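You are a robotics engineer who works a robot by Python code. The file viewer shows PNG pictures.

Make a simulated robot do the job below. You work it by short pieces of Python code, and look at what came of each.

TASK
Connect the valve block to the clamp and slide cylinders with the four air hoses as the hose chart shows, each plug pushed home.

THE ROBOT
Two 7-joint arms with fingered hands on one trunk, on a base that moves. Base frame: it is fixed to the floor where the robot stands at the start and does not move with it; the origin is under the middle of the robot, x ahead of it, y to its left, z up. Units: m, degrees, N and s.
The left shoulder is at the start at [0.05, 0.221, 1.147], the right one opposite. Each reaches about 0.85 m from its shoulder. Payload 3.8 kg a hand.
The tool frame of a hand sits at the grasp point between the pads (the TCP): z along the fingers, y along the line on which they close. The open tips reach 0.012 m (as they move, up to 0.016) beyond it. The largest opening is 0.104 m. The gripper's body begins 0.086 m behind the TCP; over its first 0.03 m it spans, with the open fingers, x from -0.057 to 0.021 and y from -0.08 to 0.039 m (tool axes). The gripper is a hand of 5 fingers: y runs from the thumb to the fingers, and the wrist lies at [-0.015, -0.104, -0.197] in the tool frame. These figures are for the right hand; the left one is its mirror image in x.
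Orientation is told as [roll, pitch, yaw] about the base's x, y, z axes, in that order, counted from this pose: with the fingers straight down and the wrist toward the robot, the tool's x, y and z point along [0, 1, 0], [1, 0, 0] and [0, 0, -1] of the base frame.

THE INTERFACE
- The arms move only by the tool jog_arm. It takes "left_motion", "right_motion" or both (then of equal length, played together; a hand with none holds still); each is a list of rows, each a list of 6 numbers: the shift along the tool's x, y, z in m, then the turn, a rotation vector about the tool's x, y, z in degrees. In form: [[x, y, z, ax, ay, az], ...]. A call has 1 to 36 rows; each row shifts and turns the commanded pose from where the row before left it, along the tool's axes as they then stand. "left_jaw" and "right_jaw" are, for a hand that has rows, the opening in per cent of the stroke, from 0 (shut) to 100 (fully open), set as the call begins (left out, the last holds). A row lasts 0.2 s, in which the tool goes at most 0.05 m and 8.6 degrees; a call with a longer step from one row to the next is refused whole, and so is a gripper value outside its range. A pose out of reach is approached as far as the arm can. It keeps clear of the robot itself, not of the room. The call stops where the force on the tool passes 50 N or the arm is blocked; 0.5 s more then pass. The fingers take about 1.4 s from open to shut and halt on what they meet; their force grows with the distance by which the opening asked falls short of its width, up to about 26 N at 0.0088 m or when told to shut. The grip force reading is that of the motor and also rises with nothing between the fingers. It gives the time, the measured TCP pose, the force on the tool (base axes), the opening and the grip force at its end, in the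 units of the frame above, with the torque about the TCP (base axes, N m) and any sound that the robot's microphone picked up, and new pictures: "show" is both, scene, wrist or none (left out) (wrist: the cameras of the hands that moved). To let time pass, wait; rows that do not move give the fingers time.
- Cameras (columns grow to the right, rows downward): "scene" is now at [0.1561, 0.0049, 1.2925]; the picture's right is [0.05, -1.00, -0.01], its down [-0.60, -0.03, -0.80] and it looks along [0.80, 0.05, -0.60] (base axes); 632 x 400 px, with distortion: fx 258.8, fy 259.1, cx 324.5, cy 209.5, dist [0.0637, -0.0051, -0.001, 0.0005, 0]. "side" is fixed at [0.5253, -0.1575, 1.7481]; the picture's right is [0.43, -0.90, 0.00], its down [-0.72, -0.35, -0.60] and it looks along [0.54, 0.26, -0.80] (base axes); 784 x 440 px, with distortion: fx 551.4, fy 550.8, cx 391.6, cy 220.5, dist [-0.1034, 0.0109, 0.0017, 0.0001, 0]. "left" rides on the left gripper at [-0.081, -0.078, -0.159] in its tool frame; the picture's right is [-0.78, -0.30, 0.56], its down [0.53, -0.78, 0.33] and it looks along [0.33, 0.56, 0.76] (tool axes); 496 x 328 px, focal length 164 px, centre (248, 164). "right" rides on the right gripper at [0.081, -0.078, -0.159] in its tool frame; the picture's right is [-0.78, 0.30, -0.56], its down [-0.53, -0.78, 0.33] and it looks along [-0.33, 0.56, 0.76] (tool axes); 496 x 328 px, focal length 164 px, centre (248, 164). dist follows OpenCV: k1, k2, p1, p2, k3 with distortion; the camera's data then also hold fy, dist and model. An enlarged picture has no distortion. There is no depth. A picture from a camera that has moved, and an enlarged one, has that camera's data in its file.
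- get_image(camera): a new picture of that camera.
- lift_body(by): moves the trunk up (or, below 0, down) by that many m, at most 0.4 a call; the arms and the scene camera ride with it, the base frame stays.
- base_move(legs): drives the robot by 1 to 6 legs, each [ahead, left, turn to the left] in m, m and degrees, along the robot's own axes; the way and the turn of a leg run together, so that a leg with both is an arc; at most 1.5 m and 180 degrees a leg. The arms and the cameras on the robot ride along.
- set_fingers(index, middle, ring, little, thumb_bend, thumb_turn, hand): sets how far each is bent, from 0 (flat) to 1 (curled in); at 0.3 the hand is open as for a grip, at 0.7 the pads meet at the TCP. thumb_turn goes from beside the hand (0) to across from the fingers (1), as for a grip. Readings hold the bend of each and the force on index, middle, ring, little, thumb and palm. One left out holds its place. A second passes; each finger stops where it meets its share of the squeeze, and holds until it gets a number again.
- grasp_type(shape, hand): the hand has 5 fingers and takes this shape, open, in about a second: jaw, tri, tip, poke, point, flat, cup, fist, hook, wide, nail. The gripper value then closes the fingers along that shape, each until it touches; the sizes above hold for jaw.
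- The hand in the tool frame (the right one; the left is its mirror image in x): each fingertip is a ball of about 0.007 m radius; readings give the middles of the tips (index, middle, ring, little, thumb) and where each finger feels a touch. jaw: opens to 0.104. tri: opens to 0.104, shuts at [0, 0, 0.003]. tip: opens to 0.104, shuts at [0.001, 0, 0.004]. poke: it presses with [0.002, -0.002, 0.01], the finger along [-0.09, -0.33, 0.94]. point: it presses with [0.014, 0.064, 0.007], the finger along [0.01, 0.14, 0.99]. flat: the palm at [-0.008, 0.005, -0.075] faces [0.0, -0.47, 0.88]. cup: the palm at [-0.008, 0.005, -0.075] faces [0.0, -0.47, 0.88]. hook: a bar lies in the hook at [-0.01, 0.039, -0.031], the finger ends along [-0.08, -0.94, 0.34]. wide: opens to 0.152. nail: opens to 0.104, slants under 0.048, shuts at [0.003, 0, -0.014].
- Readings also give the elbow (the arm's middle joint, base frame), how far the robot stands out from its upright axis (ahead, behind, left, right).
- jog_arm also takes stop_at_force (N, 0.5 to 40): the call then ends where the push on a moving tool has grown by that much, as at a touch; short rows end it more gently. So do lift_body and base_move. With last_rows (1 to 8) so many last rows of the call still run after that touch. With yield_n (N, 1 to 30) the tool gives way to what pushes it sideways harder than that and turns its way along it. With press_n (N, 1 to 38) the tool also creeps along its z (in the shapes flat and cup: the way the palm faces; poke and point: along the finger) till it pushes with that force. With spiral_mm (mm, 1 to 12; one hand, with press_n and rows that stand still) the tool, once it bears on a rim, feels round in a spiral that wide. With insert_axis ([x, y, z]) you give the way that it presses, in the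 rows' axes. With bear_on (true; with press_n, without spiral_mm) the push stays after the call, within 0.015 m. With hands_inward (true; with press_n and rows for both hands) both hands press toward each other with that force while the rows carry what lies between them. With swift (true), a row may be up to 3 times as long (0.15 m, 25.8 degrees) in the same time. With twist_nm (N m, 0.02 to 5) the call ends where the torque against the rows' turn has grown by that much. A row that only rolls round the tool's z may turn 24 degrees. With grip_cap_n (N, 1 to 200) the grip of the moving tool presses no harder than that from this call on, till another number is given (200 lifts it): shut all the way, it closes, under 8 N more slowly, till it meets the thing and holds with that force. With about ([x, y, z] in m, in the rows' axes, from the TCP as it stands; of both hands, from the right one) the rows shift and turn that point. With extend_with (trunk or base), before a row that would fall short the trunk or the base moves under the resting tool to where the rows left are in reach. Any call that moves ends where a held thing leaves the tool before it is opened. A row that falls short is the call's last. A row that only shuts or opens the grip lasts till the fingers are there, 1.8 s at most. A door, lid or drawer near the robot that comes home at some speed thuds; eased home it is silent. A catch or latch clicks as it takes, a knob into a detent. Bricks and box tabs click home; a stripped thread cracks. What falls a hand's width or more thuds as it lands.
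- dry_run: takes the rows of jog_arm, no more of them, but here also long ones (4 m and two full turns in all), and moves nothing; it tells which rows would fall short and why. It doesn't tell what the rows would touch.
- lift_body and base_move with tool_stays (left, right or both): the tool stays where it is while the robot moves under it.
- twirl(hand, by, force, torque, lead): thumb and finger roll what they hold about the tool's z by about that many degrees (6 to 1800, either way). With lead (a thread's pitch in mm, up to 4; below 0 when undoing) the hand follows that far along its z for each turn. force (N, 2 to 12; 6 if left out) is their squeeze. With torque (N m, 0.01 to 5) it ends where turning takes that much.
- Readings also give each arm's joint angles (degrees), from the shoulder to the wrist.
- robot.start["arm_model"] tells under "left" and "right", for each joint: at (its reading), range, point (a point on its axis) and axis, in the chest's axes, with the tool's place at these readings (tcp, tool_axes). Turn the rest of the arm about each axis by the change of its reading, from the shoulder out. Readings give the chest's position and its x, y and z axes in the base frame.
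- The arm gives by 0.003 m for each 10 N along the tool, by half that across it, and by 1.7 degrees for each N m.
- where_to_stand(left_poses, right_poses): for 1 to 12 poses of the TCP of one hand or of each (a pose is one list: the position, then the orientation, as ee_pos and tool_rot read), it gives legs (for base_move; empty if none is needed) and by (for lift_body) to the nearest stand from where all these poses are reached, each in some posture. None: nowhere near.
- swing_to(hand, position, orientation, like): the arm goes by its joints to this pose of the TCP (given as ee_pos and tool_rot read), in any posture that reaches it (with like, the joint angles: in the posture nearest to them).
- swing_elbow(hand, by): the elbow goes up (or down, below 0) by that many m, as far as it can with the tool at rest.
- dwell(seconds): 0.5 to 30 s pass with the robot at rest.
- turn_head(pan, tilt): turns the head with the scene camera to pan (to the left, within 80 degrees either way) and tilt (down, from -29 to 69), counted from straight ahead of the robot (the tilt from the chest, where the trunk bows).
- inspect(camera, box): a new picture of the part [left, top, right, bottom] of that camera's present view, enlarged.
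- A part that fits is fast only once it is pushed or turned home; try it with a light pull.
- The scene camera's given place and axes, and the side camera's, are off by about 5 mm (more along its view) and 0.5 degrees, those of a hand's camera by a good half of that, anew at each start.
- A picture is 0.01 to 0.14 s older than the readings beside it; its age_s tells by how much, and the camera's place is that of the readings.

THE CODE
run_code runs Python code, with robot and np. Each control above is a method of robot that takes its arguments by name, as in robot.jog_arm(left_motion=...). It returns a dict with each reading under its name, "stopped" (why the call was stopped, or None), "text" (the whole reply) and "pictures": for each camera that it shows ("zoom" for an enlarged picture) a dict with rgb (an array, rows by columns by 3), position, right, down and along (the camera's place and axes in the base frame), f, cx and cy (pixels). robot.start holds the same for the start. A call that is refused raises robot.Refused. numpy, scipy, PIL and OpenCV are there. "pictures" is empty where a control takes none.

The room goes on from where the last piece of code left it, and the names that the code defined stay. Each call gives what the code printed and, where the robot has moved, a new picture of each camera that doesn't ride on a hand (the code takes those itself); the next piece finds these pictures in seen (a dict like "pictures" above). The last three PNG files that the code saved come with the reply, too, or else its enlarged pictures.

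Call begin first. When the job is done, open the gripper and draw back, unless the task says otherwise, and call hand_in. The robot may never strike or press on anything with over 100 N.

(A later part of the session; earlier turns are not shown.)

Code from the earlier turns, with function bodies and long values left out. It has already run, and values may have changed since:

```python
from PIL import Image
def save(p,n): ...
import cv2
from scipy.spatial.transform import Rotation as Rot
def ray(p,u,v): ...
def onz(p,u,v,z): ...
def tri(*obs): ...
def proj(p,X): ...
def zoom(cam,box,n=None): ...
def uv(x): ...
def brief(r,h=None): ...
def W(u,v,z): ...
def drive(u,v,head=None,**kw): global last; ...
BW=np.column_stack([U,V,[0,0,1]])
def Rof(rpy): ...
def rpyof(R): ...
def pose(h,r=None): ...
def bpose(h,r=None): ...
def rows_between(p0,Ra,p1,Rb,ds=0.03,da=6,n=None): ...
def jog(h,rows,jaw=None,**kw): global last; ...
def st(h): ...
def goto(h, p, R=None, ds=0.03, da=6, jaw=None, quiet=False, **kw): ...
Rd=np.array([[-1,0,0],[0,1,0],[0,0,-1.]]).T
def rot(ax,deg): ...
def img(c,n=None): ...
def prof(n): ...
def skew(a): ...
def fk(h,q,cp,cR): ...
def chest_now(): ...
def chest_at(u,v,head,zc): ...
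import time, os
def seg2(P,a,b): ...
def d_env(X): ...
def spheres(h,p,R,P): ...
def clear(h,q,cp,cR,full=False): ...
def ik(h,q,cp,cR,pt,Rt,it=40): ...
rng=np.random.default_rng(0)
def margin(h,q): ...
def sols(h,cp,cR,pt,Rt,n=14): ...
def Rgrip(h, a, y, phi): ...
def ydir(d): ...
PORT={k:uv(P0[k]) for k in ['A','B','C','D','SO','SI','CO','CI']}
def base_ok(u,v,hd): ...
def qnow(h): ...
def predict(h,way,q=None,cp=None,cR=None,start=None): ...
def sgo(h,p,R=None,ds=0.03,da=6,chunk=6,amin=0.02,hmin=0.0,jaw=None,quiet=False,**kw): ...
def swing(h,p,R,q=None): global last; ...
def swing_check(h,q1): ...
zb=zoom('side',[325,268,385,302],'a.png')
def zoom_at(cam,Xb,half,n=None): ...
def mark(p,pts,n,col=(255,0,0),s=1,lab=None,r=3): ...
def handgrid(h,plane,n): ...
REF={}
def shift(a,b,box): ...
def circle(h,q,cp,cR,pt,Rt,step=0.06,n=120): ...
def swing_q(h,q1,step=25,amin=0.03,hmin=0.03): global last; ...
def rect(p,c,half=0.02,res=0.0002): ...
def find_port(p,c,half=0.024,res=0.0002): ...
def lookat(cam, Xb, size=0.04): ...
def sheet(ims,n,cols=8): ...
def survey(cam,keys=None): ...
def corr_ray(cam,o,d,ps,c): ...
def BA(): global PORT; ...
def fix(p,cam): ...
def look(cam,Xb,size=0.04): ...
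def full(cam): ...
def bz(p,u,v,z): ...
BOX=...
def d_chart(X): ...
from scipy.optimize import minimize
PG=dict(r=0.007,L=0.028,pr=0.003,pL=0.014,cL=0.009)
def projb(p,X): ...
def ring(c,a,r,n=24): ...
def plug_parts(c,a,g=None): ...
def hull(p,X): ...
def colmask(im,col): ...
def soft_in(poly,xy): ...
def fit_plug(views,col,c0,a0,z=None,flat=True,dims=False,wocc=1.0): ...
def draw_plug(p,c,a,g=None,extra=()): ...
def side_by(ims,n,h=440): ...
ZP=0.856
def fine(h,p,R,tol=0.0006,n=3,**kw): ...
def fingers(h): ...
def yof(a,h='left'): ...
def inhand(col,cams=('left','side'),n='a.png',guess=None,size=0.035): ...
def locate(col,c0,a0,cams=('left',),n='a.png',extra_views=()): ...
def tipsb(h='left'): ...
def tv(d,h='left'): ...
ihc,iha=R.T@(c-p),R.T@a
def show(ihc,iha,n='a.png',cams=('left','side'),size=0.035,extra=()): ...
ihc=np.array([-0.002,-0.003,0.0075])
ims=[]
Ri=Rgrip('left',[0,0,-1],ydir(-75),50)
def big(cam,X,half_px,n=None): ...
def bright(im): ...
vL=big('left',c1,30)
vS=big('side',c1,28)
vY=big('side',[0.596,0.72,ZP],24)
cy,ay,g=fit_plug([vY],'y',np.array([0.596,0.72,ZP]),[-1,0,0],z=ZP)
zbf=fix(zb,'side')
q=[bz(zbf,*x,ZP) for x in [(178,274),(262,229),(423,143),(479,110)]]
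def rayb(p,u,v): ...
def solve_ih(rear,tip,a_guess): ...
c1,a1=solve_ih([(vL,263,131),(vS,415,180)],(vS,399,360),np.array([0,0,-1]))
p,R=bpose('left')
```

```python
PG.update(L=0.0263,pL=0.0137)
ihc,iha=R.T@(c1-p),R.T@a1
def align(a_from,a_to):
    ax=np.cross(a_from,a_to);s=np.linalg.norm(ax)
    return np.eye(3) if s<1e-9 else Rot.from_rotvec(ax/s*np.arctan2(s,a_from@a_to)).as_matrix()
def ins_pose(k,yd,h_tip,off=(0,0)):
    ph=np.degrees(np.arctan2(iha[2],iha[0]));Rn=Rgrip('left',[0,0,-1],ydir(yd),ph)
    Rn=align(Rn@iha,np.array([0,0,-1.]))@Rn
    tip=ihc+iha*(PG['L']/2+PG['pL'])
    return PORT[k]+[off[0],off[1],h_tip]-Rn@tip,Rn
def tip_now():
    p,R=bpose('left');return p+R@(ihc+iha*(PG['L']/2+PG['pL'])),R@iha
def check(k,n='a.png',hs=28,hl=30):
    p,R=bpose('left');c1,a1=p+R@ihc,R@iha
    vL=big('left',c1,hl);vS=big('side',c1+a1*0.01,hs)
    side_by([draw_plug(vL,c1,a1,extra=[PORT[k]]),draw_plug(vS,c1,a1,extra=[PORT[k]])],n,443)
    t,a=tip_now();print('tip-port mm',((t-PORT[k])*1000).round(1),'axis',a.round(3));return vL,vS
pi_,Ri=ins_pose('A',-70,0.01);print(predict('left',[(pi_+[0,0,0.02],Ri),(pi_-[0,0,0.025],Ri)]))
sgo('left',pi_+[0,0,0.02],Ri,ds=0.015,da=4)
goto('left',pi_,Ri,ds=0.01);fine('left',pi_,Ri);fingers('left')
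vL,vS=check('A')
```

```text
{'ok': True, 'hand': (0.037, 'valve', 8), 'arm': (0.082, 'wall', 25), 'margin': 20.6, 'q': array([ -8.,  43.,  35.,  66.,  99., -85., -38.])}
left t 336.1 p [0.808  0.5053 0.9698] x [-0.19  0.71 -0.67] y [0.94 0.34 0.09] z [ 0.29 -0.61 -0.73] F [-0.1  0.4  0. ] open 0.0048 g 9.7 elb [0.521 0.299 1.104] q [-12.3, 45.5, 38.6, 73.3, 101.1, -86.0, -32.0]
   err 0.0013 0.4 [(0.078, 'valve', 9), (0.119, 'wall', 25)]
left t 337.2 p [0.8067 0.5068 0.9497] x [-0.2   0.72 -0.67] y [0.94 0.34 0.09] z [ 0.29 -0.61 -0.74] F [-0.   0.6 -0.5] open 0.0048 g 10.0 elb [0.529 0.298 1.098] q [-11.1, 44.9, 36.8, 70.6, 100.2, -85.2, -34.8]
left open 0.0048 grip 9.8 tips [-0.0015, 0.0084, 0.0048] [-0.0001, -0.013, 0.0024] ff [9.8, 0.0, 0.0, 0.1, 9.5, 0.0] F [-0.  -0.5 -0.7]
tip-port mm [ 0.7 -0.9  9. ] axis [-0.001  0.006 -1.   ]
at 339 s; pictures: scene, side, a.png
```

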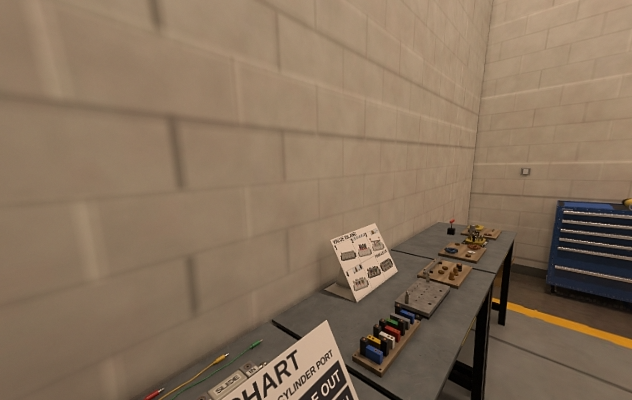

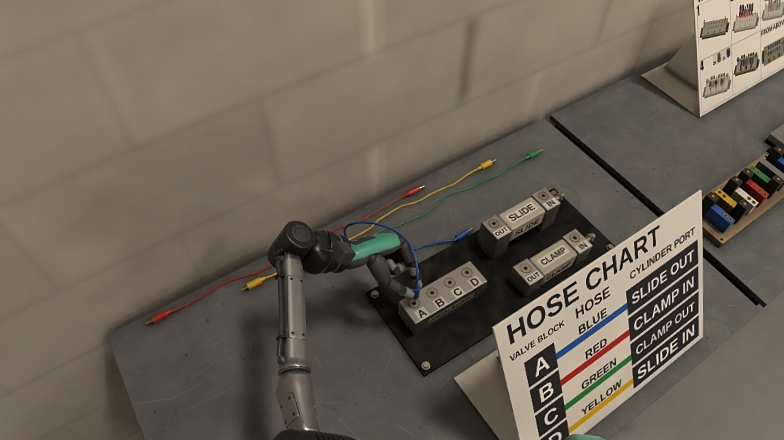

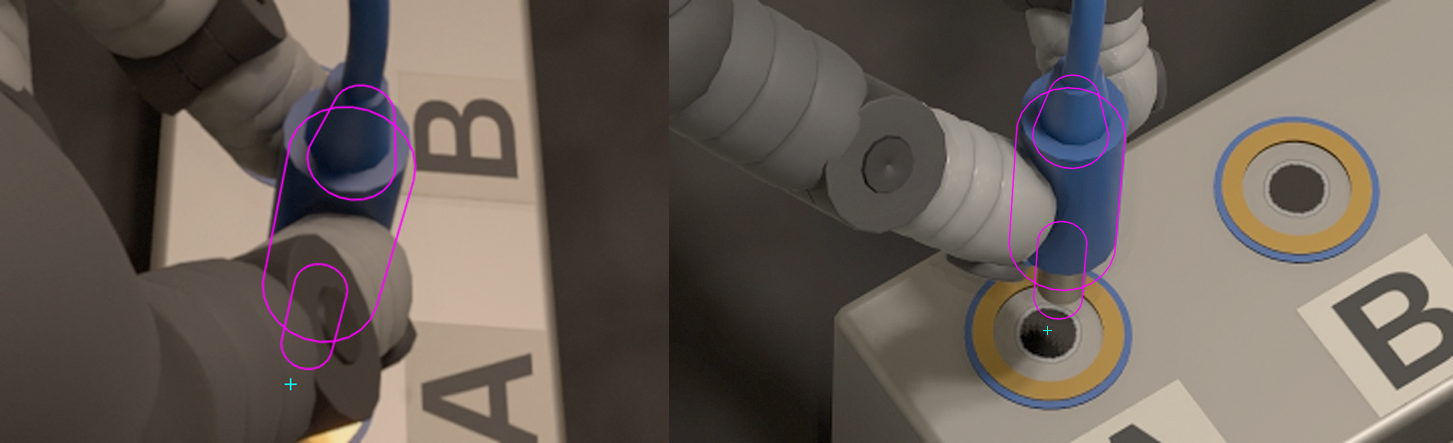

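```python
from scipy.ndimage import map_coordinates
def model_edges(p,c,a):
    o=BW.T@p['position'];vd=c-o;vd/=np.linalg.norm(vd);s=np.cross(a,vd);s/=np.linalg.norm(s);w=np.cross(s,a)  # w points away from the camera
    g=PG;f=c+a*g['L']/2;b=c-a*g['L']/2;rear_vis=(a@vd)>0;X=[];N=[];Wt=[]
    def arc(cc,r,t0,t1,n,wt):
        t=np.radians(np.linspace(t0,t1,n))[:,None];e=np.cos(t)*s+np.sin(t)*w;tg=-np.sin(t)*s+np.cos(t)*w
        X.append(cc+r*e);N.append(tg);Wt.append(np.full(n,wt))
    def line(p0,p1,n,wt):
        t=np.linspace(0.05,0.95,n)[:,None];X.append(p0+(p1-p0)*t);N.append(np.tile((p1-p0)/np.linalg.norm(p1-p0),(n,1)));Wt.append(np.full(n,wt))
    r=g['r']*0.985
    arc(b,r,180,360,20,1.0);arc(b,r,0,55,7,1.0);arc(b,r,125,180,7,1.0);arc(b,0.0043,190,350,12,0.6)
    arc(f,r,185,355,20,1.0);arc(f+a*(g['pL']-0.0004),0.0028,185,355,14,1.5)
    for sg in(1,-1):
        line(b+sg*r*s,f+sg*r*s,16,1.0);line(f+a*0.008+sg*0.003*s,f+a*g['pL']+sg*0.003*s,6,1.2);line(b+sg*0.0043*s,b-a*0.0095+sg*0.0029*s,5,0.6)
    X=np.vstack(X);T=np.vstack(N);q=projb(p,X);t=projb(p,X+T*1e-4)-q;t/=np.linalg.norm(t,axis=1)[:,None]+1e-12
    return q-0.5,np.stack([t[:,1],-t[:,0]],1),np.concatenate(Wt)
def fit_held(views,col,c0,a0,rng_mm=4,verbose=True):
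    D=[]
    for p in views:
        sc=p['f']/((BW@c0-p['position'])@p['along'])*1e-3  # px per mm
        I=(p['rgb']/255.).astype(np.float32)**0.6;G={}
        for sg in(0.7,0.35,0.18):
            B=cv2.GaussianBlur(I,(0,0),max(0.8,sg*sc));G[sg]=(cv2.Sobel(B,cv2.CV_32F,1,0)/8*sc*sg,cv2.Sobel(B,cv2.CV_32F,0,1)/8*sc*sg)
        m=colmask(p['rgb'],col);ys,xs=np.nonzero(m[::3,::3]);pts=np.stack([xs,ys],1)*3+0.5
        D.append((p,G,pts,sc))
    e1=np.cross([1,0,0],a0);e1/=np.linalg.norm(e1);e2=np.cross(a0,e1)
    def un(x):
        a=a0+(e1*x[3]+e2*x[4])/20;return c0+x[:3]*1e-3,a/np.linalg.norm(a)
    def cost(x,sg):
        c,a=un(x);tot=0.0008*np.sum(x**2)
        for p,G,pts,sc in D:
            q,n,wt=model_edges(p,c,a);q=q.astype(np.float32)[None]
            gx=cv2.remap(G[sg][0],q[...,0],q[...,1],cv2.INTER_LINEAR)[0];gy=cv2.remap(G[sg][1],q[...,0],q[...,1],cv2.INTER_LINEAR)[0]
            gn=np.linalg.norm(gx*n[:,:1]+gy*n[:,1:],axis=1);gt=np.linalg.norm(gx*n[:,1:]-gy*n[:,:1],axis=1)
            tot-=np.sum(wt*np.tanh((gn-gt)/0.03))/wt.sum()
            if len(pts):
                pp=plug_parts(c,a);d=np.minimum(soft_in(hull(p,pp[0]),pts),soft_in(hull(p,pp[1]),pts))/sc
                tot+=0.012*np.sum(np.clip(d,0,0.8))*9/sc**2
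        return tot
    best=[]
    for i in range(5):
        x=np.zeros(5) if i==0 else np.r_[rng.normal(0,rng_mm/2.5,3),rng.normal(0,0.7,2)]
        for sg,stp in((0.7,1.2),(0.35,0.5),(0.18,0.25)):
            r=minimize(cost,x,args=(sg,),method='Nelder-Mead',options=dict(initial_simplex=np.vstack([x,x+np.eye(5)*stp]),xatol=0.04,fatol=1e-3,maxfev=250));x=r.x
        best.append((r.fun,x))
    best.sort(key=lambda b:b[0])
    if verbose:print([(round(b[0],2),b[1].round(1).tolist()) for b in best[:3]])
    return un(best[0][1])
def draw_edges(p,c,a,extra=()):
    im=bright(p['rgb']).copy();q,n,w=model_edges(p,c,a)
    for x in q: cv2.circle(im,(int(round(x[0]*16)),int(round(x[1]*16))),20,(255,0,255),-1,cv2.LINE_AA,4)
    for X in extra:
        x=projb(p,X)[0]-0.5;cv2.drawMarker(im,(int(round(x[0])),int(round(x[1]))),(0,255,255),cv2.MARKER_CROSS,8,1)
    return im
def measure(col,k=None,n='a.png',cams=('left','side'),update=True):
    global ihc,iha
    p,R=bpose('left');c1,a1=p+R@ihc,R@iha
    vs=[big(cm,c1+(a1*0.006 if cm!='left' else 0),{'left':30,'side':28,'right':30}[cm]) for cm in cams]
    c1,a1=fit_held(vs,col,c1,a1)
    if update: ihc,iha=R.T@(c1-p),R.T@a1
    side_by([draw_edges(v,c1,a1,[PORT[k]] if k else []) for v in vs],n,443)
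    print('in hand',R.T@(c1-p),R.T@a1,'axis',a1.round(3))
    if k:print('tip-port mm',((c1+a1*(PG['L']/2+PG['pL'])-PORT[k])*1000).round(1))
    return vs
t0=time.time();vs=measure('b','A');print(time.time()-t0)
```

```text
[(np.float64(0.16), [0.7, 0.2, 3.1, -0.5, -0.3]), (np.float64(0.16), [0.7, 0.2, 3.1, -0.5, -0.3]), (np.float64(0.46), [0.4, -0.3, 5.7, -1.9, -1.2])]
in hand [-0.0015 -0.0016  0.0081] [ 0.6533 -0.1108  0.749 ] axis [-0.018 -0.021 -1.   ]
tip-port mm [ 1.  -1.4 12.1]
19.385452032089233
at 341 s; pictures: a.png
```

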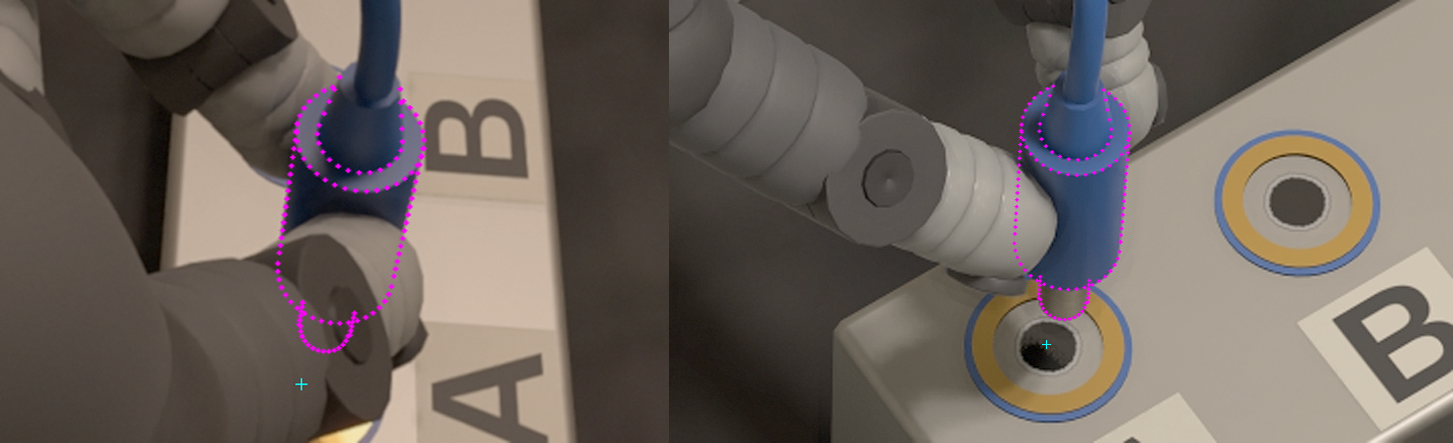

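```python
pi_,Ri=ins_pose('A',-70,0.004)
goto('left',pi_,Ri,ds=0.005);fine('left',pi_,Ri,tol=0.0005)
vL,vS=check('A','a.png')
p,R=bpose('left')
r=goto('left',p-[0,0,0.010],R,ds=0.001,stop_at_force=3);fingers('left')
vL,vS=check('A','b.png')
```

```text
left t 344.1 p [0.8064 0.508  0.9422] x [-0.19  0.73 -0.66] y [0.93 0.35 0.11] z [ 0.31 -0.59 -0.74] F [ 0.   0.  -0.6] open 0.0048 g 10.1 elb [0.53  0.291 1.096] q [-11.2, 43.5, 37.3, 70.5, 100.0, -84.1, -36.8]
tip-port mm [ 0.6 -1.8  5.5] axis [ 0.008 -0.004 -1.   ]
STOPPED: stopped in row 8 (left hand): the force on the tool changed by as much as was asked; the commanded pose now lies on the row's line, as far along as the tool got
left t 348.8 p [0.8067 0.5056 0.937 ] x [-0.19  0.73 -0.66] y [0.93 0.34 0.11] z [ 0.31 -0.59 -0.75] F [-0.9 -0.4  1.9] open 0.0044 g 14.2 elb [0.528 0.294 1.093] q [-10.8, 43.2, 36.8, 69.8, 99.7, -84.0, -37.5]
left open 0.0044 grip 14.2 tips [-0.0019, 0.0079, 0.0048] [-0.0008, -0.0117, 0.0039] ff [12.6, 0.0, 0.1, 0.0, 13.3, 0.0] F [-0.9 -0.4  1.9]
tip-port mm [-0.1 -0.8  0.3] axis [ 0.006 -0.003 -1.   ]
at 349 s; pictures: scene, side, a.png, b.png
```

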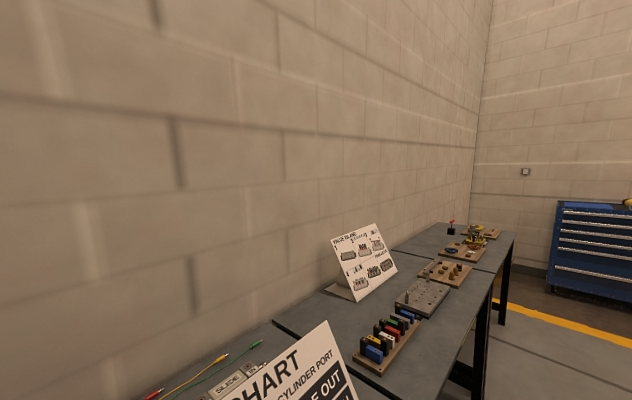

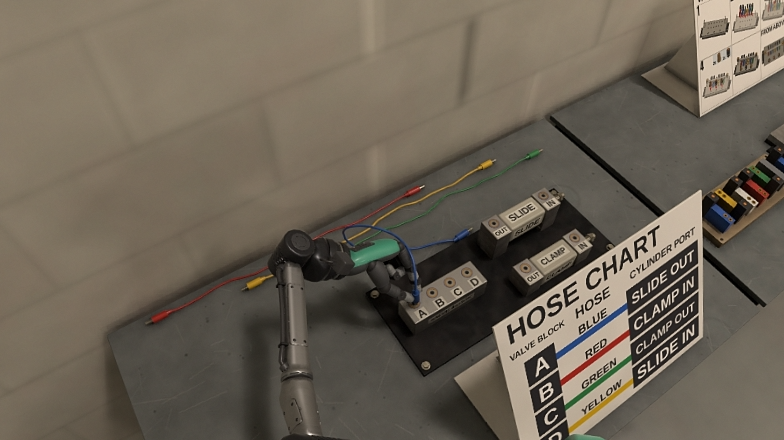

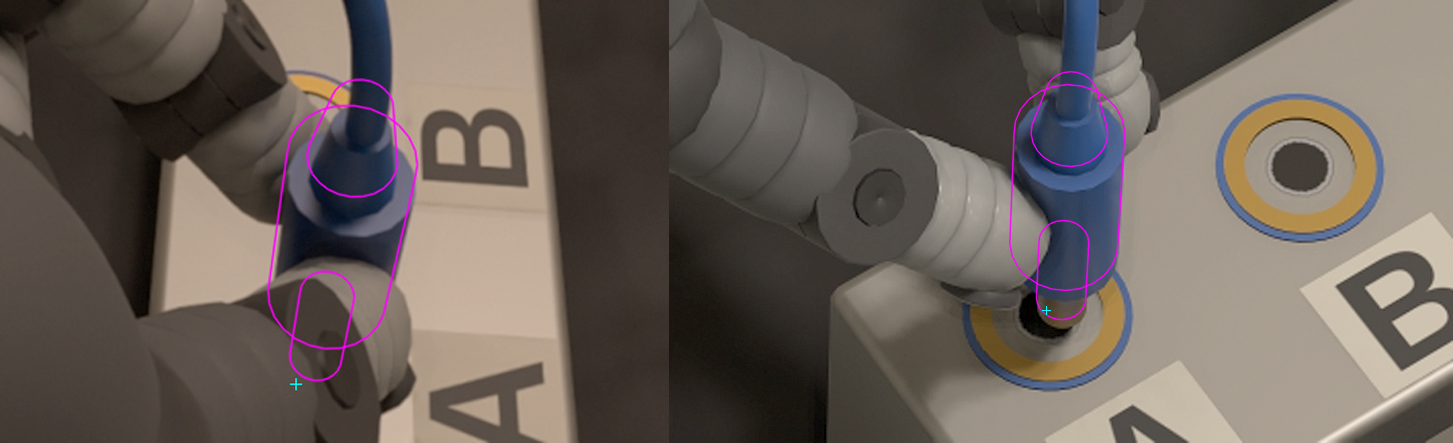

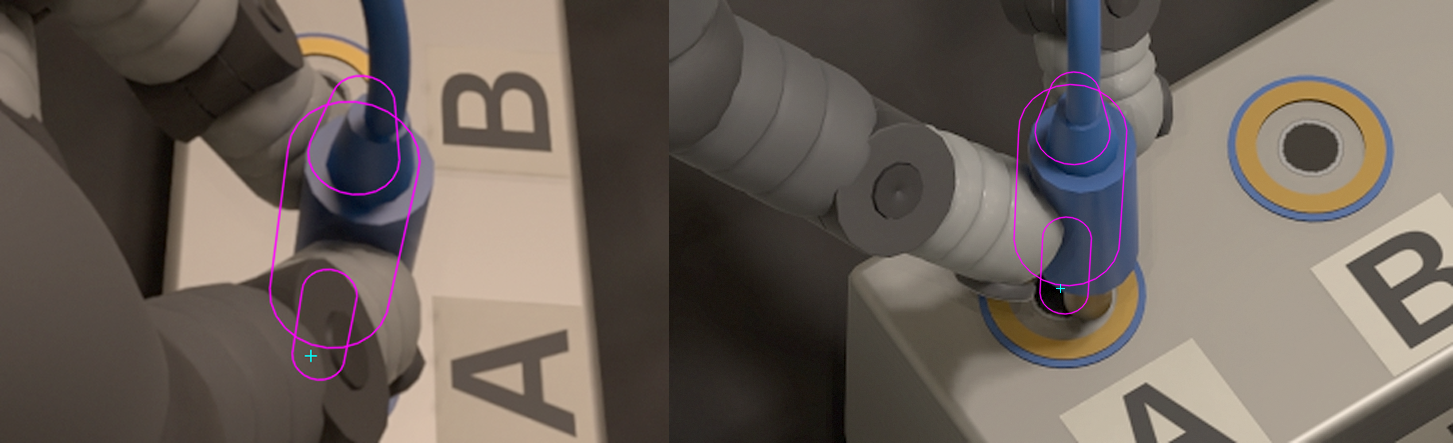

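```python
p,R=bpose('left')
goto('left',p+[0,0,0.005],R,ds=0.002);fingers('left')
ims=[]
for i in range(8):
    last=robot.dwell(seconds=0.5)
    z=zoom('left',[225,175,285,215]);ims.append(cv2.resize(bright(z['rgb']),(372,246)));fingers('left')
for im in ims:
    cv2.line(im,(0,100),(372,100),(255,255,0),1);cv2.line(im,(200,0),(200,246),(255,255,0),1)
sheet(ims,'a.png',4)
vs=measure('b','A','b.png')
```

```text
left t 353.2 p [0.8074 0.5052 0.9412] x [-0.19  0.73 -0.66] y [0.93 0.34 0.11] z [ 0.31 -0.59 -0.75] F [ 0.8 -0.7 -0.5] open 0.0 g 22.0 elb [0.528 0.293 1.093] q [-11.2, 43.3, 37.3, 70.6, 99.8, -84.2, -36.9]
left open 0.0 grip 22.0 tips [-0.0051, -0.0114, -0.0018] [0.0056, 0.0046, -0.0036] ff [0.0, 0.0, 0.0, 0.0, 0.1, 0.0] F [ 0.8 -0.7 -0.5]
left open 0.0 grip 22.0 tips [-0.0051, -0.0114, -0.0018] [0.0056, 0.0046, -0.0036] ff [0.1, 0.1, 0.0, 0.1, 0.0, 0.0] F [ 0.6 -0.2 -0.5]
left open 0.0 grip 22.3 tips [-0.005, -0.013, -0.0028] [0.0056, 0.0046, -0.0036] ff [0.1, 0.0, 0.1, 0.1, 0.0, 0.0] F [ 0.1 -0.2 -0.3]
left open 0.0 grip 22.3 tips [-0.005, -0.013, -0.0028] [0.0056, 0.0046, -0.0036] ff [0.0, 0.0, 0.0, 0.0, 0.1, 0.0] F [-0.1  1.1 -0.7]
left open 0.0 grip 21.9 tips [-0.005, -0.013, -0.0028] [0.0056, 0.0046, -0.0036] ff [0.0, 0.0, 0.0, 0.1, 0.1, 0.1] F [ 0.5  0.1 -0.8]
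left open 0.0 grip 22.0 tips [-0.005, -0.013, -0.0028] [0.006, 0.0049, -0.002] ff [0.0, 0.1, 0.0, 0.0, 0.0, 0.0] F [-0.1  0.   0.4]
left open 0.0 grip 22.0 tips [-0.005, -0.013, -0.0028] [0.006, 0.0049, -0.002] ff [0.0, 0.0, 0.1, 0.0, 0.0, 0.0] F [ 1.1  0.2 -1. ]
left open 0.0 grip 21.3 tips [-0.005, -0.013, -0.0028] [0.006, 0.0049, -0.002] ff [0.0, 0.1, 0.1, 0.0, 0.0, 0.0] F [-0.1 -1.4  0.7]
left open 0.0 grip 21.9 tips [-0.005, -0.013, -0.0028] [0.006, 0.0049, -0.002] ff [0.0, 0.0, 0.0, 0.0, 0.0, 0.0] F [-0.7 -0.2  0.5]
[(np.float64(6.89), [8.4, 1.7, 1.9, 0.2, -14.2]), (np.float64(7.13), [1.6, -0.6, 1.8, -0.8, -2.7]), (np.float64(7.14), [1.1, -0.7, 3.3, -2.3, -2.9])]
in hand [-0.0032  0.007   0.0082] [ 0.6479 -0.6284  0.4305] axis [-0.574  0.004 -0.819]
tip-port mm [-6.5  0.8 11.2]
at 359 s; pictures: scene, side, a.png, b.png
```

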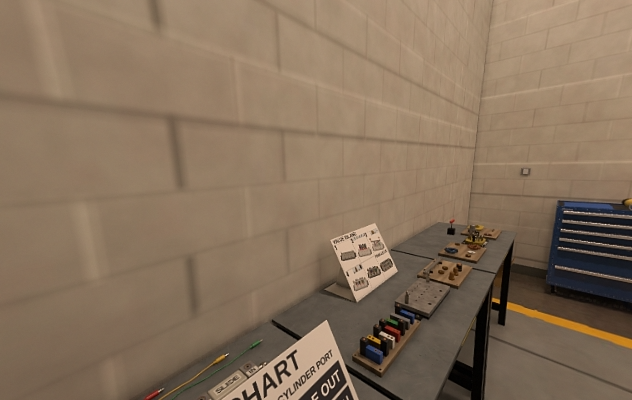

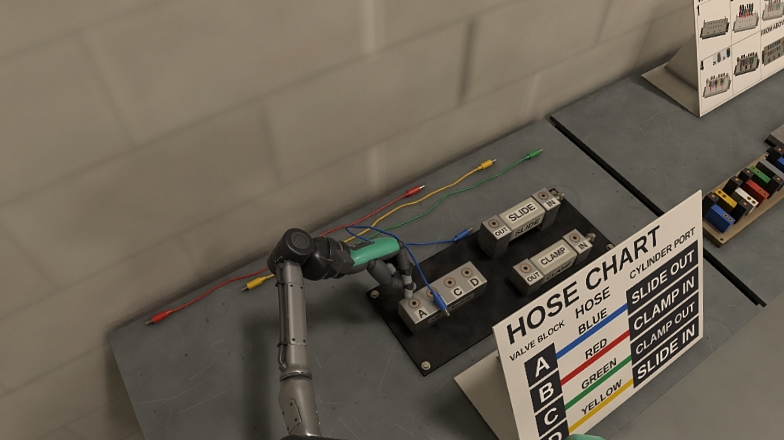

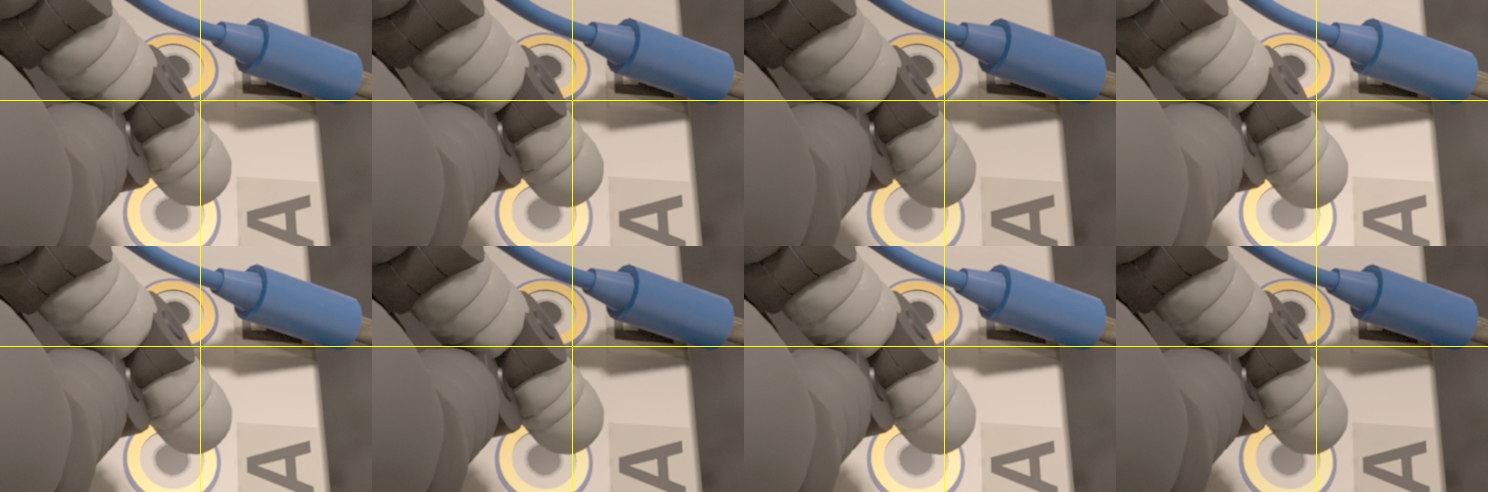

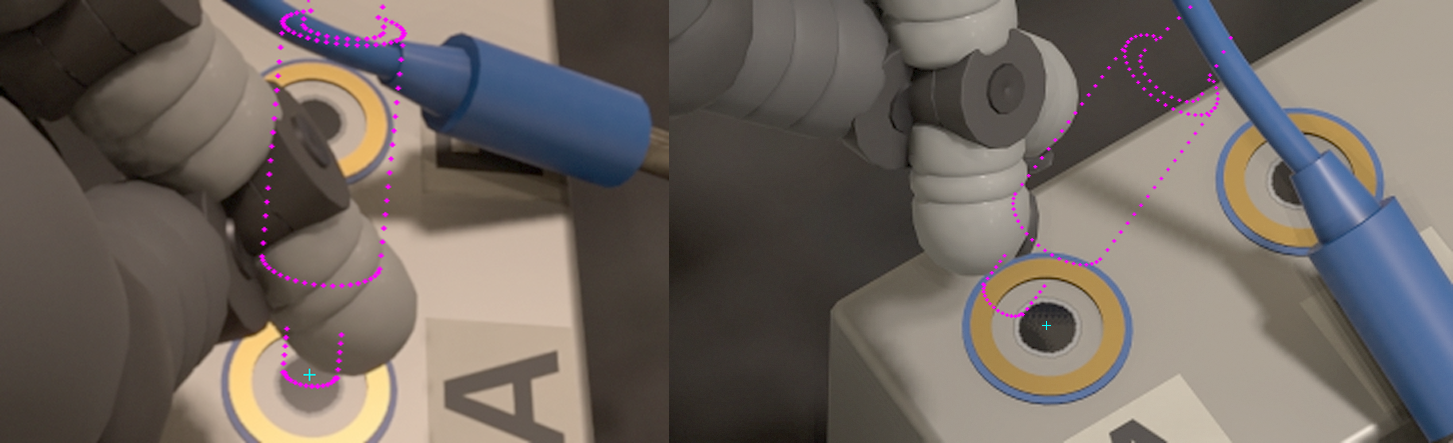

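```python
r=jog('left',[[0]*6]*3,25,grip_cap_n=7);fingers('left')
z=zoom('side',[270,170,520,350],'a.png')
L=img('left');Image.fromarray(bright(cv2.resize(L['rgb'],None,fx=2,fy=2))).save('b.png')
# how well does the arm settle?
for i in range(3):
    last=robot.dwell(seconds=0.5);print(bpose('left')[0],last['left_tool_rot'],last['chest position'])
```

```text
left open 0.0252 grip 0.1 tips [0.0003, 0.0186, 0.0041] [0.0006, -0.021, 0.0028] ff [0.0, 0.1, 0.1, 0.1, 0.1, 0.0] F [ 0.9 -0.2  0.4]
[0.8074 0.5053 0.9411] [-41.4, -6.6, -11.1] [0.5389, -0.4541, 1.2961]
[0.8074 0.5053 0.9411] [-41.4, -6.6, -11.1] [0.5389, -0.4541, 1.2961]
[0.8074 0.5053 0.9411] [-41.4, -6.6, -11.1] [0.5389, -0.4541, 1.2961]
at 365 s; pictures: scene, side, a.png, b.png
```

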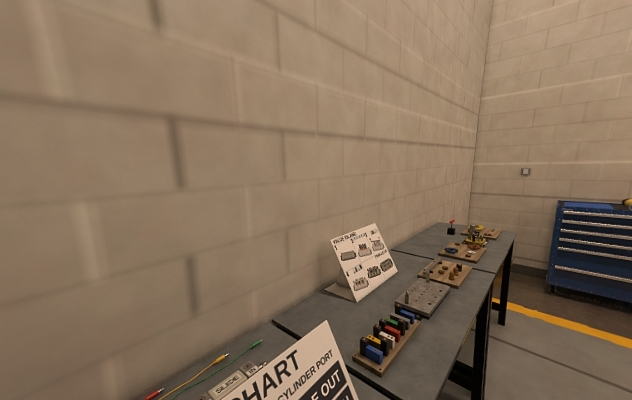

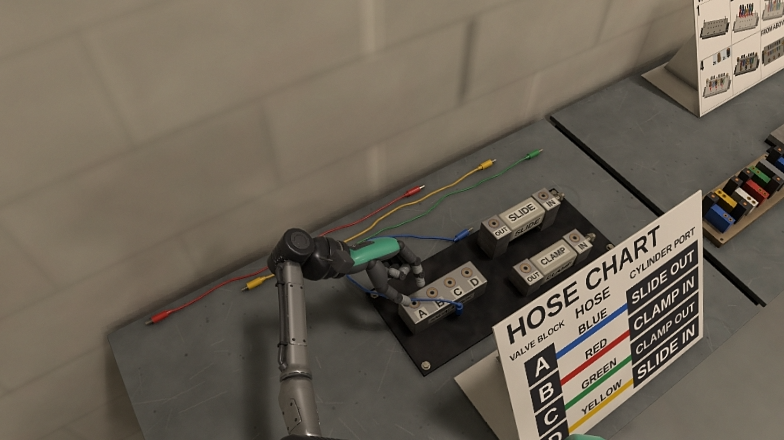

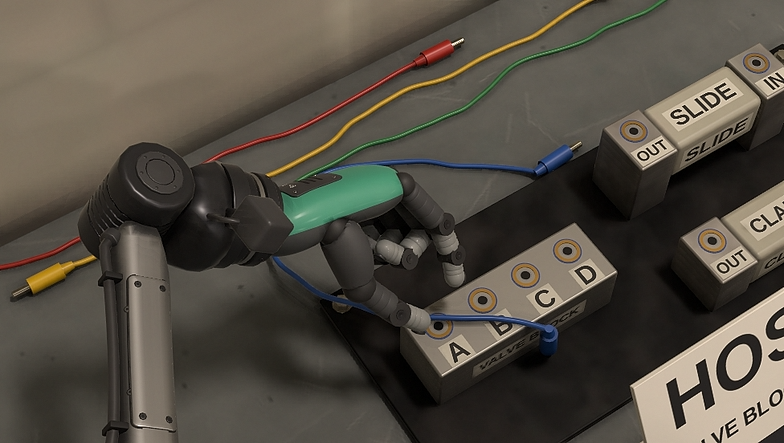

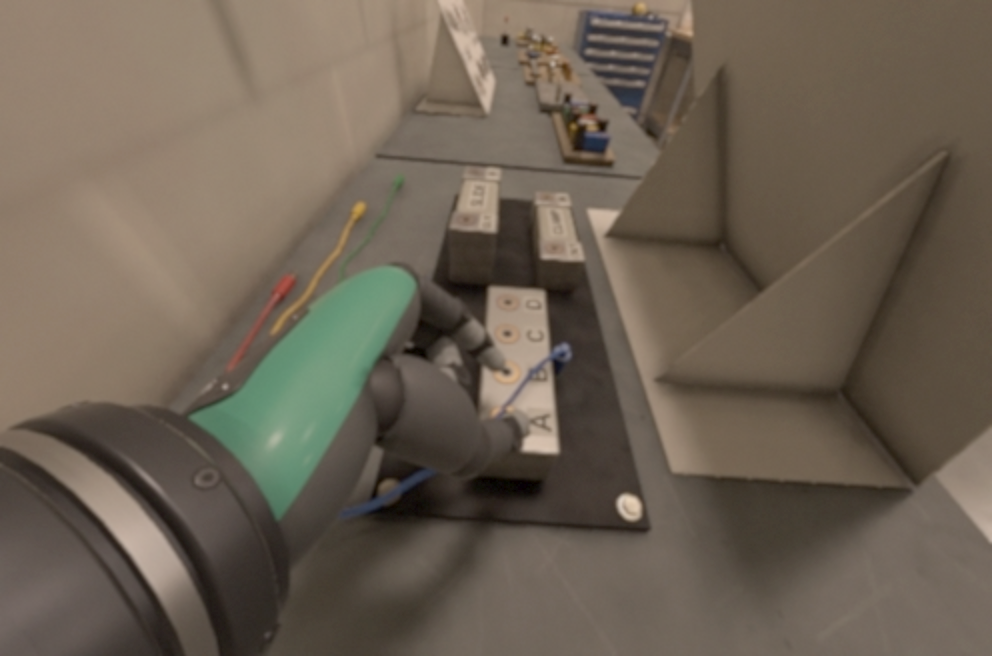

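```python
p,R=bpose('left')
sgo('left',p+[0,0,0.04],R,ds=0.01)
sgo('left',[0.80,0.50,1.0],rot('z',-75)@Rd,da=4)
last=robot.dwell(seconds=0.5)
c0=np.array([0.865,0.452,0.888])
vL=big('left',c0,45);vS=big('side',c0,45)
side_by([bright(vL['rgb']),bright(vS['rgb'])],'a.png',443)
```

```text
left t 368.4 p [0.8077 0.5043 0.9817] x [-0.19  0.73 -0.66] y [0.93 0.34 0.11] z [ 0.31 -0.59 -0.75] F [-0.8  0.2 -1. ] open 0.0252 g 0.1 elb [0.517 0.294 1.101] q [-13.4, 44.6, 41.1, 76.5, 100.5, -85.9, -31.0]
   err 0.0011 0.1 [(0.09, 'valve', 9), (0.125, 'wall', 25)]
left t 371.5 p [0.8007 0.501  1.0011] x [-0.26  0.97 -0.  ] y [ 0.97  0.26 -0.  ] z [-0. -0. -1.] F [ 0.2 -0.3  0.2] open 0.0252 g 0.1 elb [0.465 0.267 1.12 ] q [-31.3, 44.3, 47.5, 111.7, 71.3, -73.0, -24.5]
   err 0.0016 0.3 [(0.065, 'chart', 0), (0.135, 'chart', 26)]
at 372 s; pictures: scene, side, a.png
```

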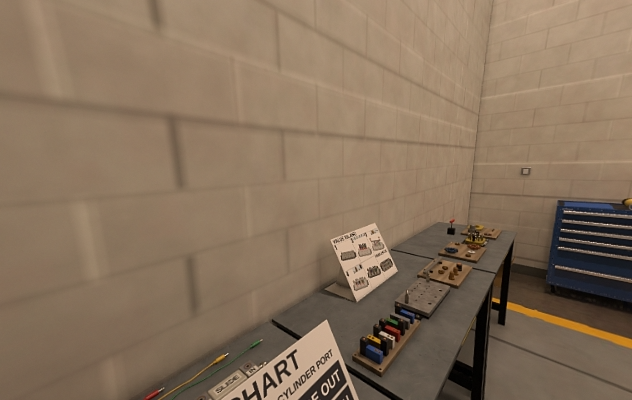

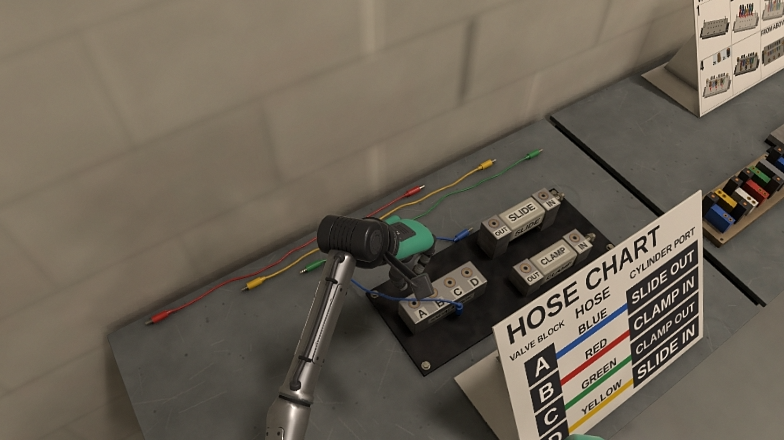

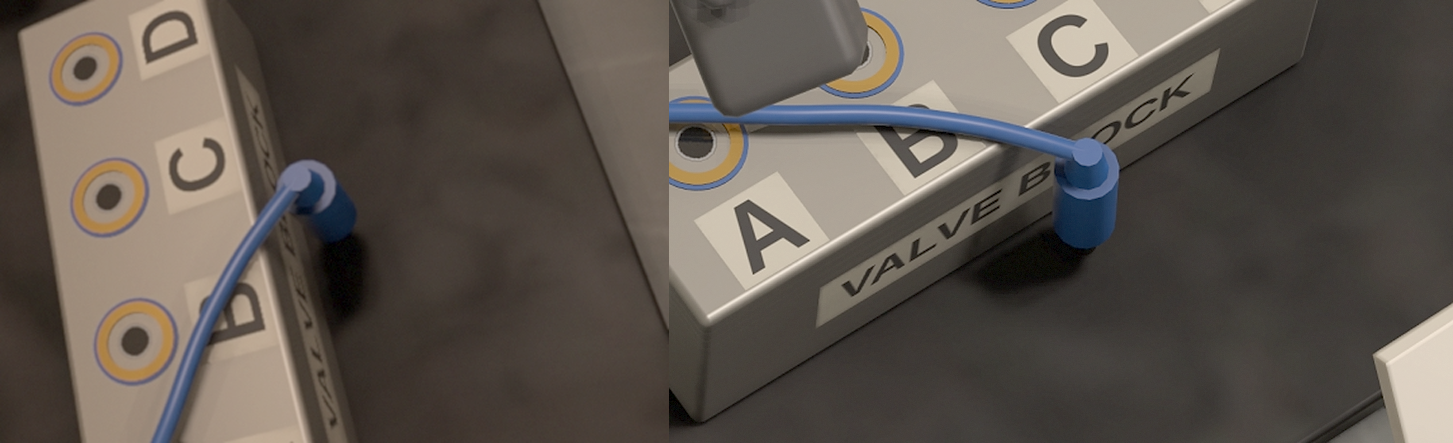

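```python
s=443/328
rear,e=tri((vL,311/s,186/s),(vS,1087-669,172));rear=uv(rear);print(rear,e)
front,e=tri((vL,331/s,216/s),(vS,1084-669,222));front=uv(front);print(front,e)
a0=(front-rear)/np.linalg.norm(front-rear)
c,a=fit_held([vL,vS],'b',rear+a0*0.013,a0,rng_mm=2);print(c,a)
side_by([draw_edges(v,c,a) for v in(vL,vS)],'a.png',443)
print('block front edge',bz(vS,708-669,320,0.9046),bz(vS,1262-669,2,0.9046),'bottom',bz(vS,703-669,421,0.861))
print('hose',bz(vS,900-669,116,0.908),bz(vS,700-669,113,0.907),'lean test')
Sf=fix(REF['valve'],'side');print('valve corners',[bz(Sf,*x,0.9046) for x in[(137,307),(564,61),(667,181),(236,440)]])
Sf=fix(REF['cyl'],'side');print('slide',[bz(Sf,*x,0.9287) for x in[(133,187),(201,148),(278,228),(211,266),(440,18),(517,91)]]);print('clamp',[bz(Sf,*x,0.903) for x in[(277,403),(352,359),(528,256),(592,217),(675,293),(610,333)]])
```

```text
[0.8687 0.452  0.9049] [0.00030854628662503483, 0.0003085462866251794]
[0.8737 0.4547 0.8749] [7.266082969636829e-05, 7.266082969609392e-05]
[(np.float64(4.85), [1.0, 1.0, -2.6, -0.8, -0.7]), (np.float64(4.85), [1.0, 1.0, -2.5, -0.8, -0.7]), (np.float64(4.85), [1.0, 1.0, -2.5, -0.8, -0.7])]
[0.8718 0.4542 0.8895] [ 0.1318  0.047  -0.9902]
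block front edge [0.7884 0.4661 0.9046] [0.922  0.464  0.9046] bottom [0.7885 0.4655 0.861 ]
hose [0.8441 0.4809 0.908 ] [0.8116 0.5033 0.907 ] lean test
valve corners [array([0.7872, 0.5153, 0.9046]), array([0.9408, 0.5157, 0.9046]), array([0.9406, 0.4662, 0.9046]), array([0.7876, 0.4656, 0.9046])]
slide [array([0.9984, 0.5597, 0.9287]), array([1.0325, 0.5604, 0.9287]), array([1.0327, 0.5146, 0.9287]), array([1.    , 0.5146, 0.9287]), array([1.1559, 0.5599, 0.9287]), array([1.1557, 0.5151, 0.9287])]
clamp [array([0.9957, 0.4645, 0.903 ]), array([1.0323, 0.4643, 0.903 ]), array([1.1216, 0.4636, 0.903 ]), array([1.156 , 0.4639, 0.903 ]), array([1.1571, 0.4201, 0.903 ]), array([1.1228, 0.4202, 0.903 ])]
at 372 s; pictures: a.png
```

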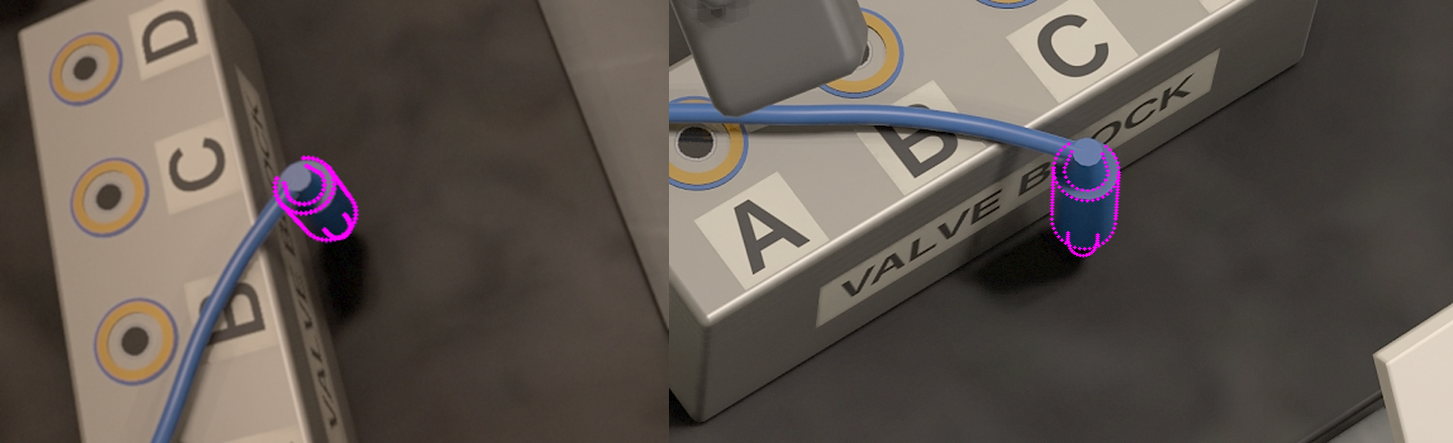

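```python
BOX[0]=((0.787,0.465,0.83),(0.941,0.516,0.905));BOX[1]=((0.998,0.514,0.83),(1.185,0.561,0.929));BOX[2]=((0.997,0.419,0.83),(1.185,0.465,0.904))
def settle(t=0.5):
    global last
    last=robot.dwell(seconds=t);return last
def fine(h,p,R,tol=0.0005,n=4,quiet=True):
    for i in range(n):
        settle();p0,Ra=bpose(h);e=np.linalg.norm(p0-p);ea=np.degrees(Rot.from_matrix(Ra.T@R).magnitude())
        if not quiet: print('   fine',((p0-p)*1000).round(1),round(ea,2))
        if e<tol and ea<0.5:return
        goto(h,p,R,quiet=True)
    settle()
y=np.array([1,0,0.])-a*a[0];y/=np.linalg.norm(y)
Rg=Rgrip('left',a,y,75);TIP=np.array([-0.0003,-0.001,0.0036])
pt=c-0.003*a-Rg@TIP;print(Rg,predict('left',[(pt+[0,0,0.05],Rg),(pt,Rg)]))
sgo('left',pt-a*0.05,Rg,ds=0.015,da=4)
goto('left',pt-a*0.025,Rg,ds=0.008);fine('left',pt-a*0.025,Rg,quiet=False)
vL=big('left',c,40);vS=big('side',c,40)
side_by([draw_edges(v,c,a,tipsb()) for v in(vL,vS)],'a.png',443);print(tipsb())
```

```text
[[ 0.0341  0.9913  0.1273]
 [ 0.977  -0.0062 -0.2131]
 [-0.2105  0.1316 -0.9687]] {'ok': True, 'hand': (0.013, 'valve', 11), 'arm': (0.083, 'valve', 26), 'margin': 34.2, 'q': array([-17.,  42.,  25.,  91.,  86., -67., -48.])}
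left t 376.8 p [0.8651 0.4538 0.9451] x [ 0.03  0.98 -0.21] y [0.99 0.   0.13] z [ 0.13 -0.21 -0.97] F [ 0.3 -0.2 -0.1] open 0.0252 g 0.0 elb [0.503 0.279 1.097] q [-19.9, 43.6, 31.2, 98.9, 86.2, -71.0, -41.6]
   err 0.0012 0.4 [(0.048, 'chart', 0), (0.115, 'chart', 26)]
left t 378.2 p [0.8687 0.4532 0.9206] x [ 0.04  0.98 -0.21] y [ 0.99 -0.01  0.13] z [ 0.13 -0.21 -0.97] F [-0.1 -0.2  0.4] open 0.0252 g 0.0 elb [0.51  0.276 1.09 ] q [-18.3, 42.6, 28.2, 95.8, 85.6, -69.3, -44.7]
   fine [ 0.  -0.8 -0.5] 0.15
   fine [-1.5  0.6  0.8] 0.15
   fine [ 0.8 -0.6 -2. ] 0.15
   fine [1.1 0.9 1.3] 0.15
(array([0.887 , 0.4528, 0.9189]), array([0.8476, 0.4535, 0.9149]))
at 384 s; pictures: scene, side, a.png
```

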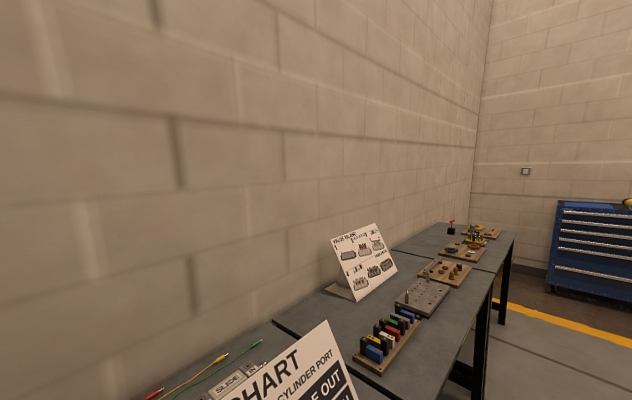

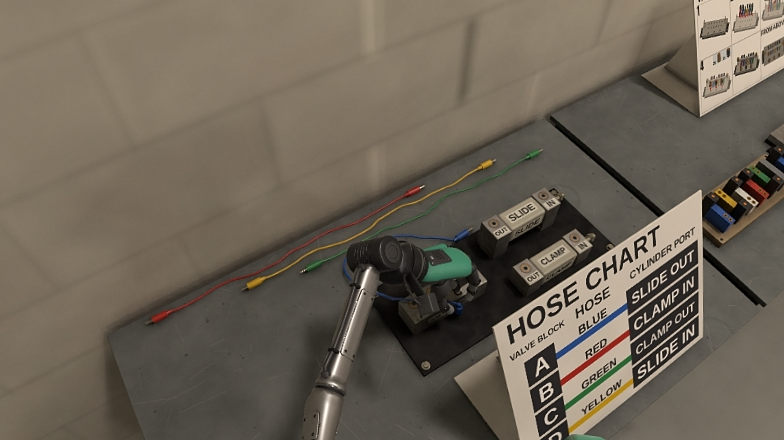

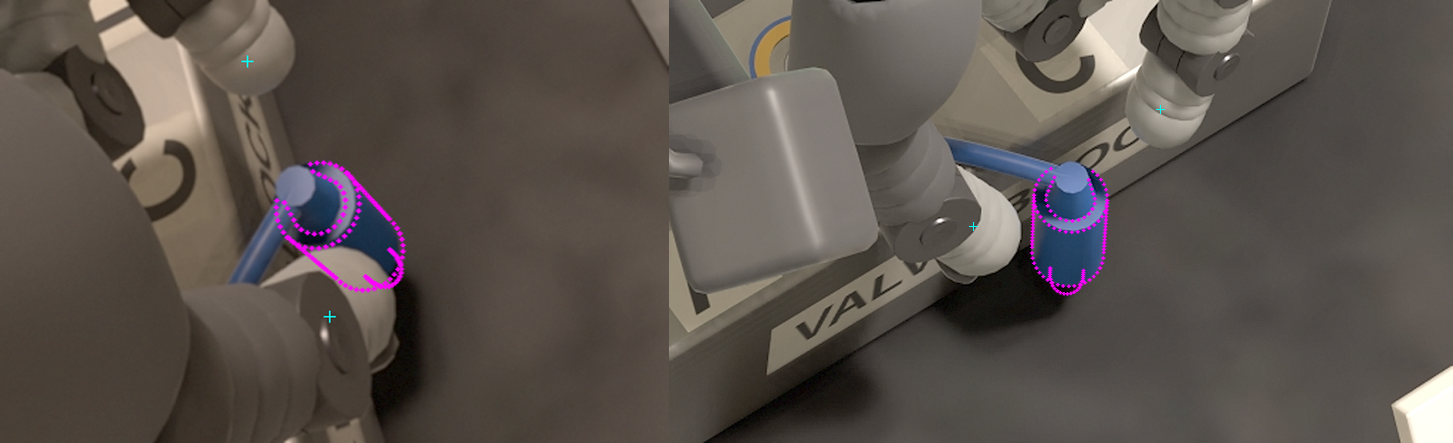

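```python
goto('left',pt-a*0.04,Rg,ds=0.008,quiet=True)
CAMT=np.array([-0.081,-0.078,-0.159])
for d in ([0,0,0],[0,0,0],[1,0,0],[1,0,0],[-2,0,0],[0,1,0],[0,1,0],[0,-2,0],[0,0,1],[0,0,1],[0,0,-2]):
    jog('left',[[float(x) for x in Rg.T@np.array(d)*1e-3]+[0,0,0]]);p1=bpose('left')[0];settle()
    p,R=bpose('left');z=look('left',PORT['CO'],0.03);X,mv,_=find_port(z,PORT['CO'],res=0.0001)
    zs=zoom('side',[425,245,475,285])['rgb'][...,1].astype(np.float32)
    if d==[0,0,0]: zs0=zs;pp=p.copy()
    print(d,'read',((p1-pp)*1000).round(1),((p-pp)*1000).round(1),last['left_tool_rot'],'cam-tool',((R.T@(BW.T@z['position']-p)-CAMT)*1000).round(1),'port err',((X-PORT['CO'])*1000).round(1)[:2],'side shift mm',(np.array(cv2.phaseCorrelate(zs0[60:300,100:500].copy(),zs[60:300,100:500].copy())[0])*0.85/7.8).round(1))
```

```text
[0, 0, 0] read [0. 0. 0.] [0. 0. 0.] [-12.4, -7.5, -31.4] cam-tool [2.9 0.7 5.2] port err [-2.4  0.2] side shift mm [0. 0.]
[0, 0, 0] read [-0.1 -0.1  0. ] [0. 0. 0.] [-12.4, -7.5, -31.4] cam-tool [2.9 0.7 5.2] port err [-2.5  0.2] side shift mm [0. 0.]
[1, 0, 0] read [ 0.2 -1.6 -0.4] [ 0.3 -1.6 -0.3] [-12.4, -7.5, -31.4] cam-tool [2.9 2.  4.2] port err [-0.1 -0.5] side shift mm [ 0.9 -0.1]
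[1, 0, 0] read [0.6 0.  0.9] [0.6 0.1 1. ] [-12.4, -7.6, -31.5] cam-tool [2.1 2.  5.7] port err [-1.3 -0.8] side shift mm [ 1.2 -0.7]
[-2, 0, 0] read [ 0.6 -0.7  0.3] [ 0.5 -0.8  0.1] [-12.4, -7.6, -31.5] cam-tool [1.7 0.8 5.6] port err [-3.  -1.7] side shift mm [0.5 0. ]
[0, 1, 0] read [-0.7  0.2  0.6] [-0.2  1.1  1.5] [-12.4, -7.6, -31.5] cam-tool [2.  0.7 6.6] port err [-2.6 -0.7] side shift mm [-0.2 -0.5]
[0, 1, 0] read [0.1 1.6 0.4] [0.1 1.7 0.5] [-12.2, -7.6, -31.4] cam-tool [3.8 1.2 5.7] port err [-2.3 -0.3] side shift mm [-0.8 -1.3]
[0, -2, 0] read [-0.3 -0.7  0.4] [-0.3 -0.7  0.4] [-12.2, -7.6, -31.4] cam-tool [2.5 0.5 5. ] port err [-3.2 -1.7] side shift mm [ 0.1 -0.2]
[0, 0, 1] read [-1.  -0.   1.2] [-0.9  0.   1.1] [-12.2, -7.6, -31.4] cam-tool [3.  2.4 4.1] port err [-0.9 -0.3] side shift mm [ 0.1 -0.6]
[0, 0, 1] read [-0.2  0.3  1.8] [-0.2  0.3  1.9] [-12.2, -7.6, -31.4] cam-tool [1.7 1.9 4. ] port err [ 1.2 -1. ] side shift mm [ 0.1 -1. ]
[0, 0, -2] read [-0.4 -0.5  0.5] [-0.4 -0.5  0.6] [-12.2, -7.6, -31.4] cam-tool [2.9 1.3 4.5] port err [-1.4 -0.2] side shift mm [-0.1  0.2]
at 400 s; pictures: scene, side, 615_zoom.png, 619_zoom.png, 620_zoom.png
```

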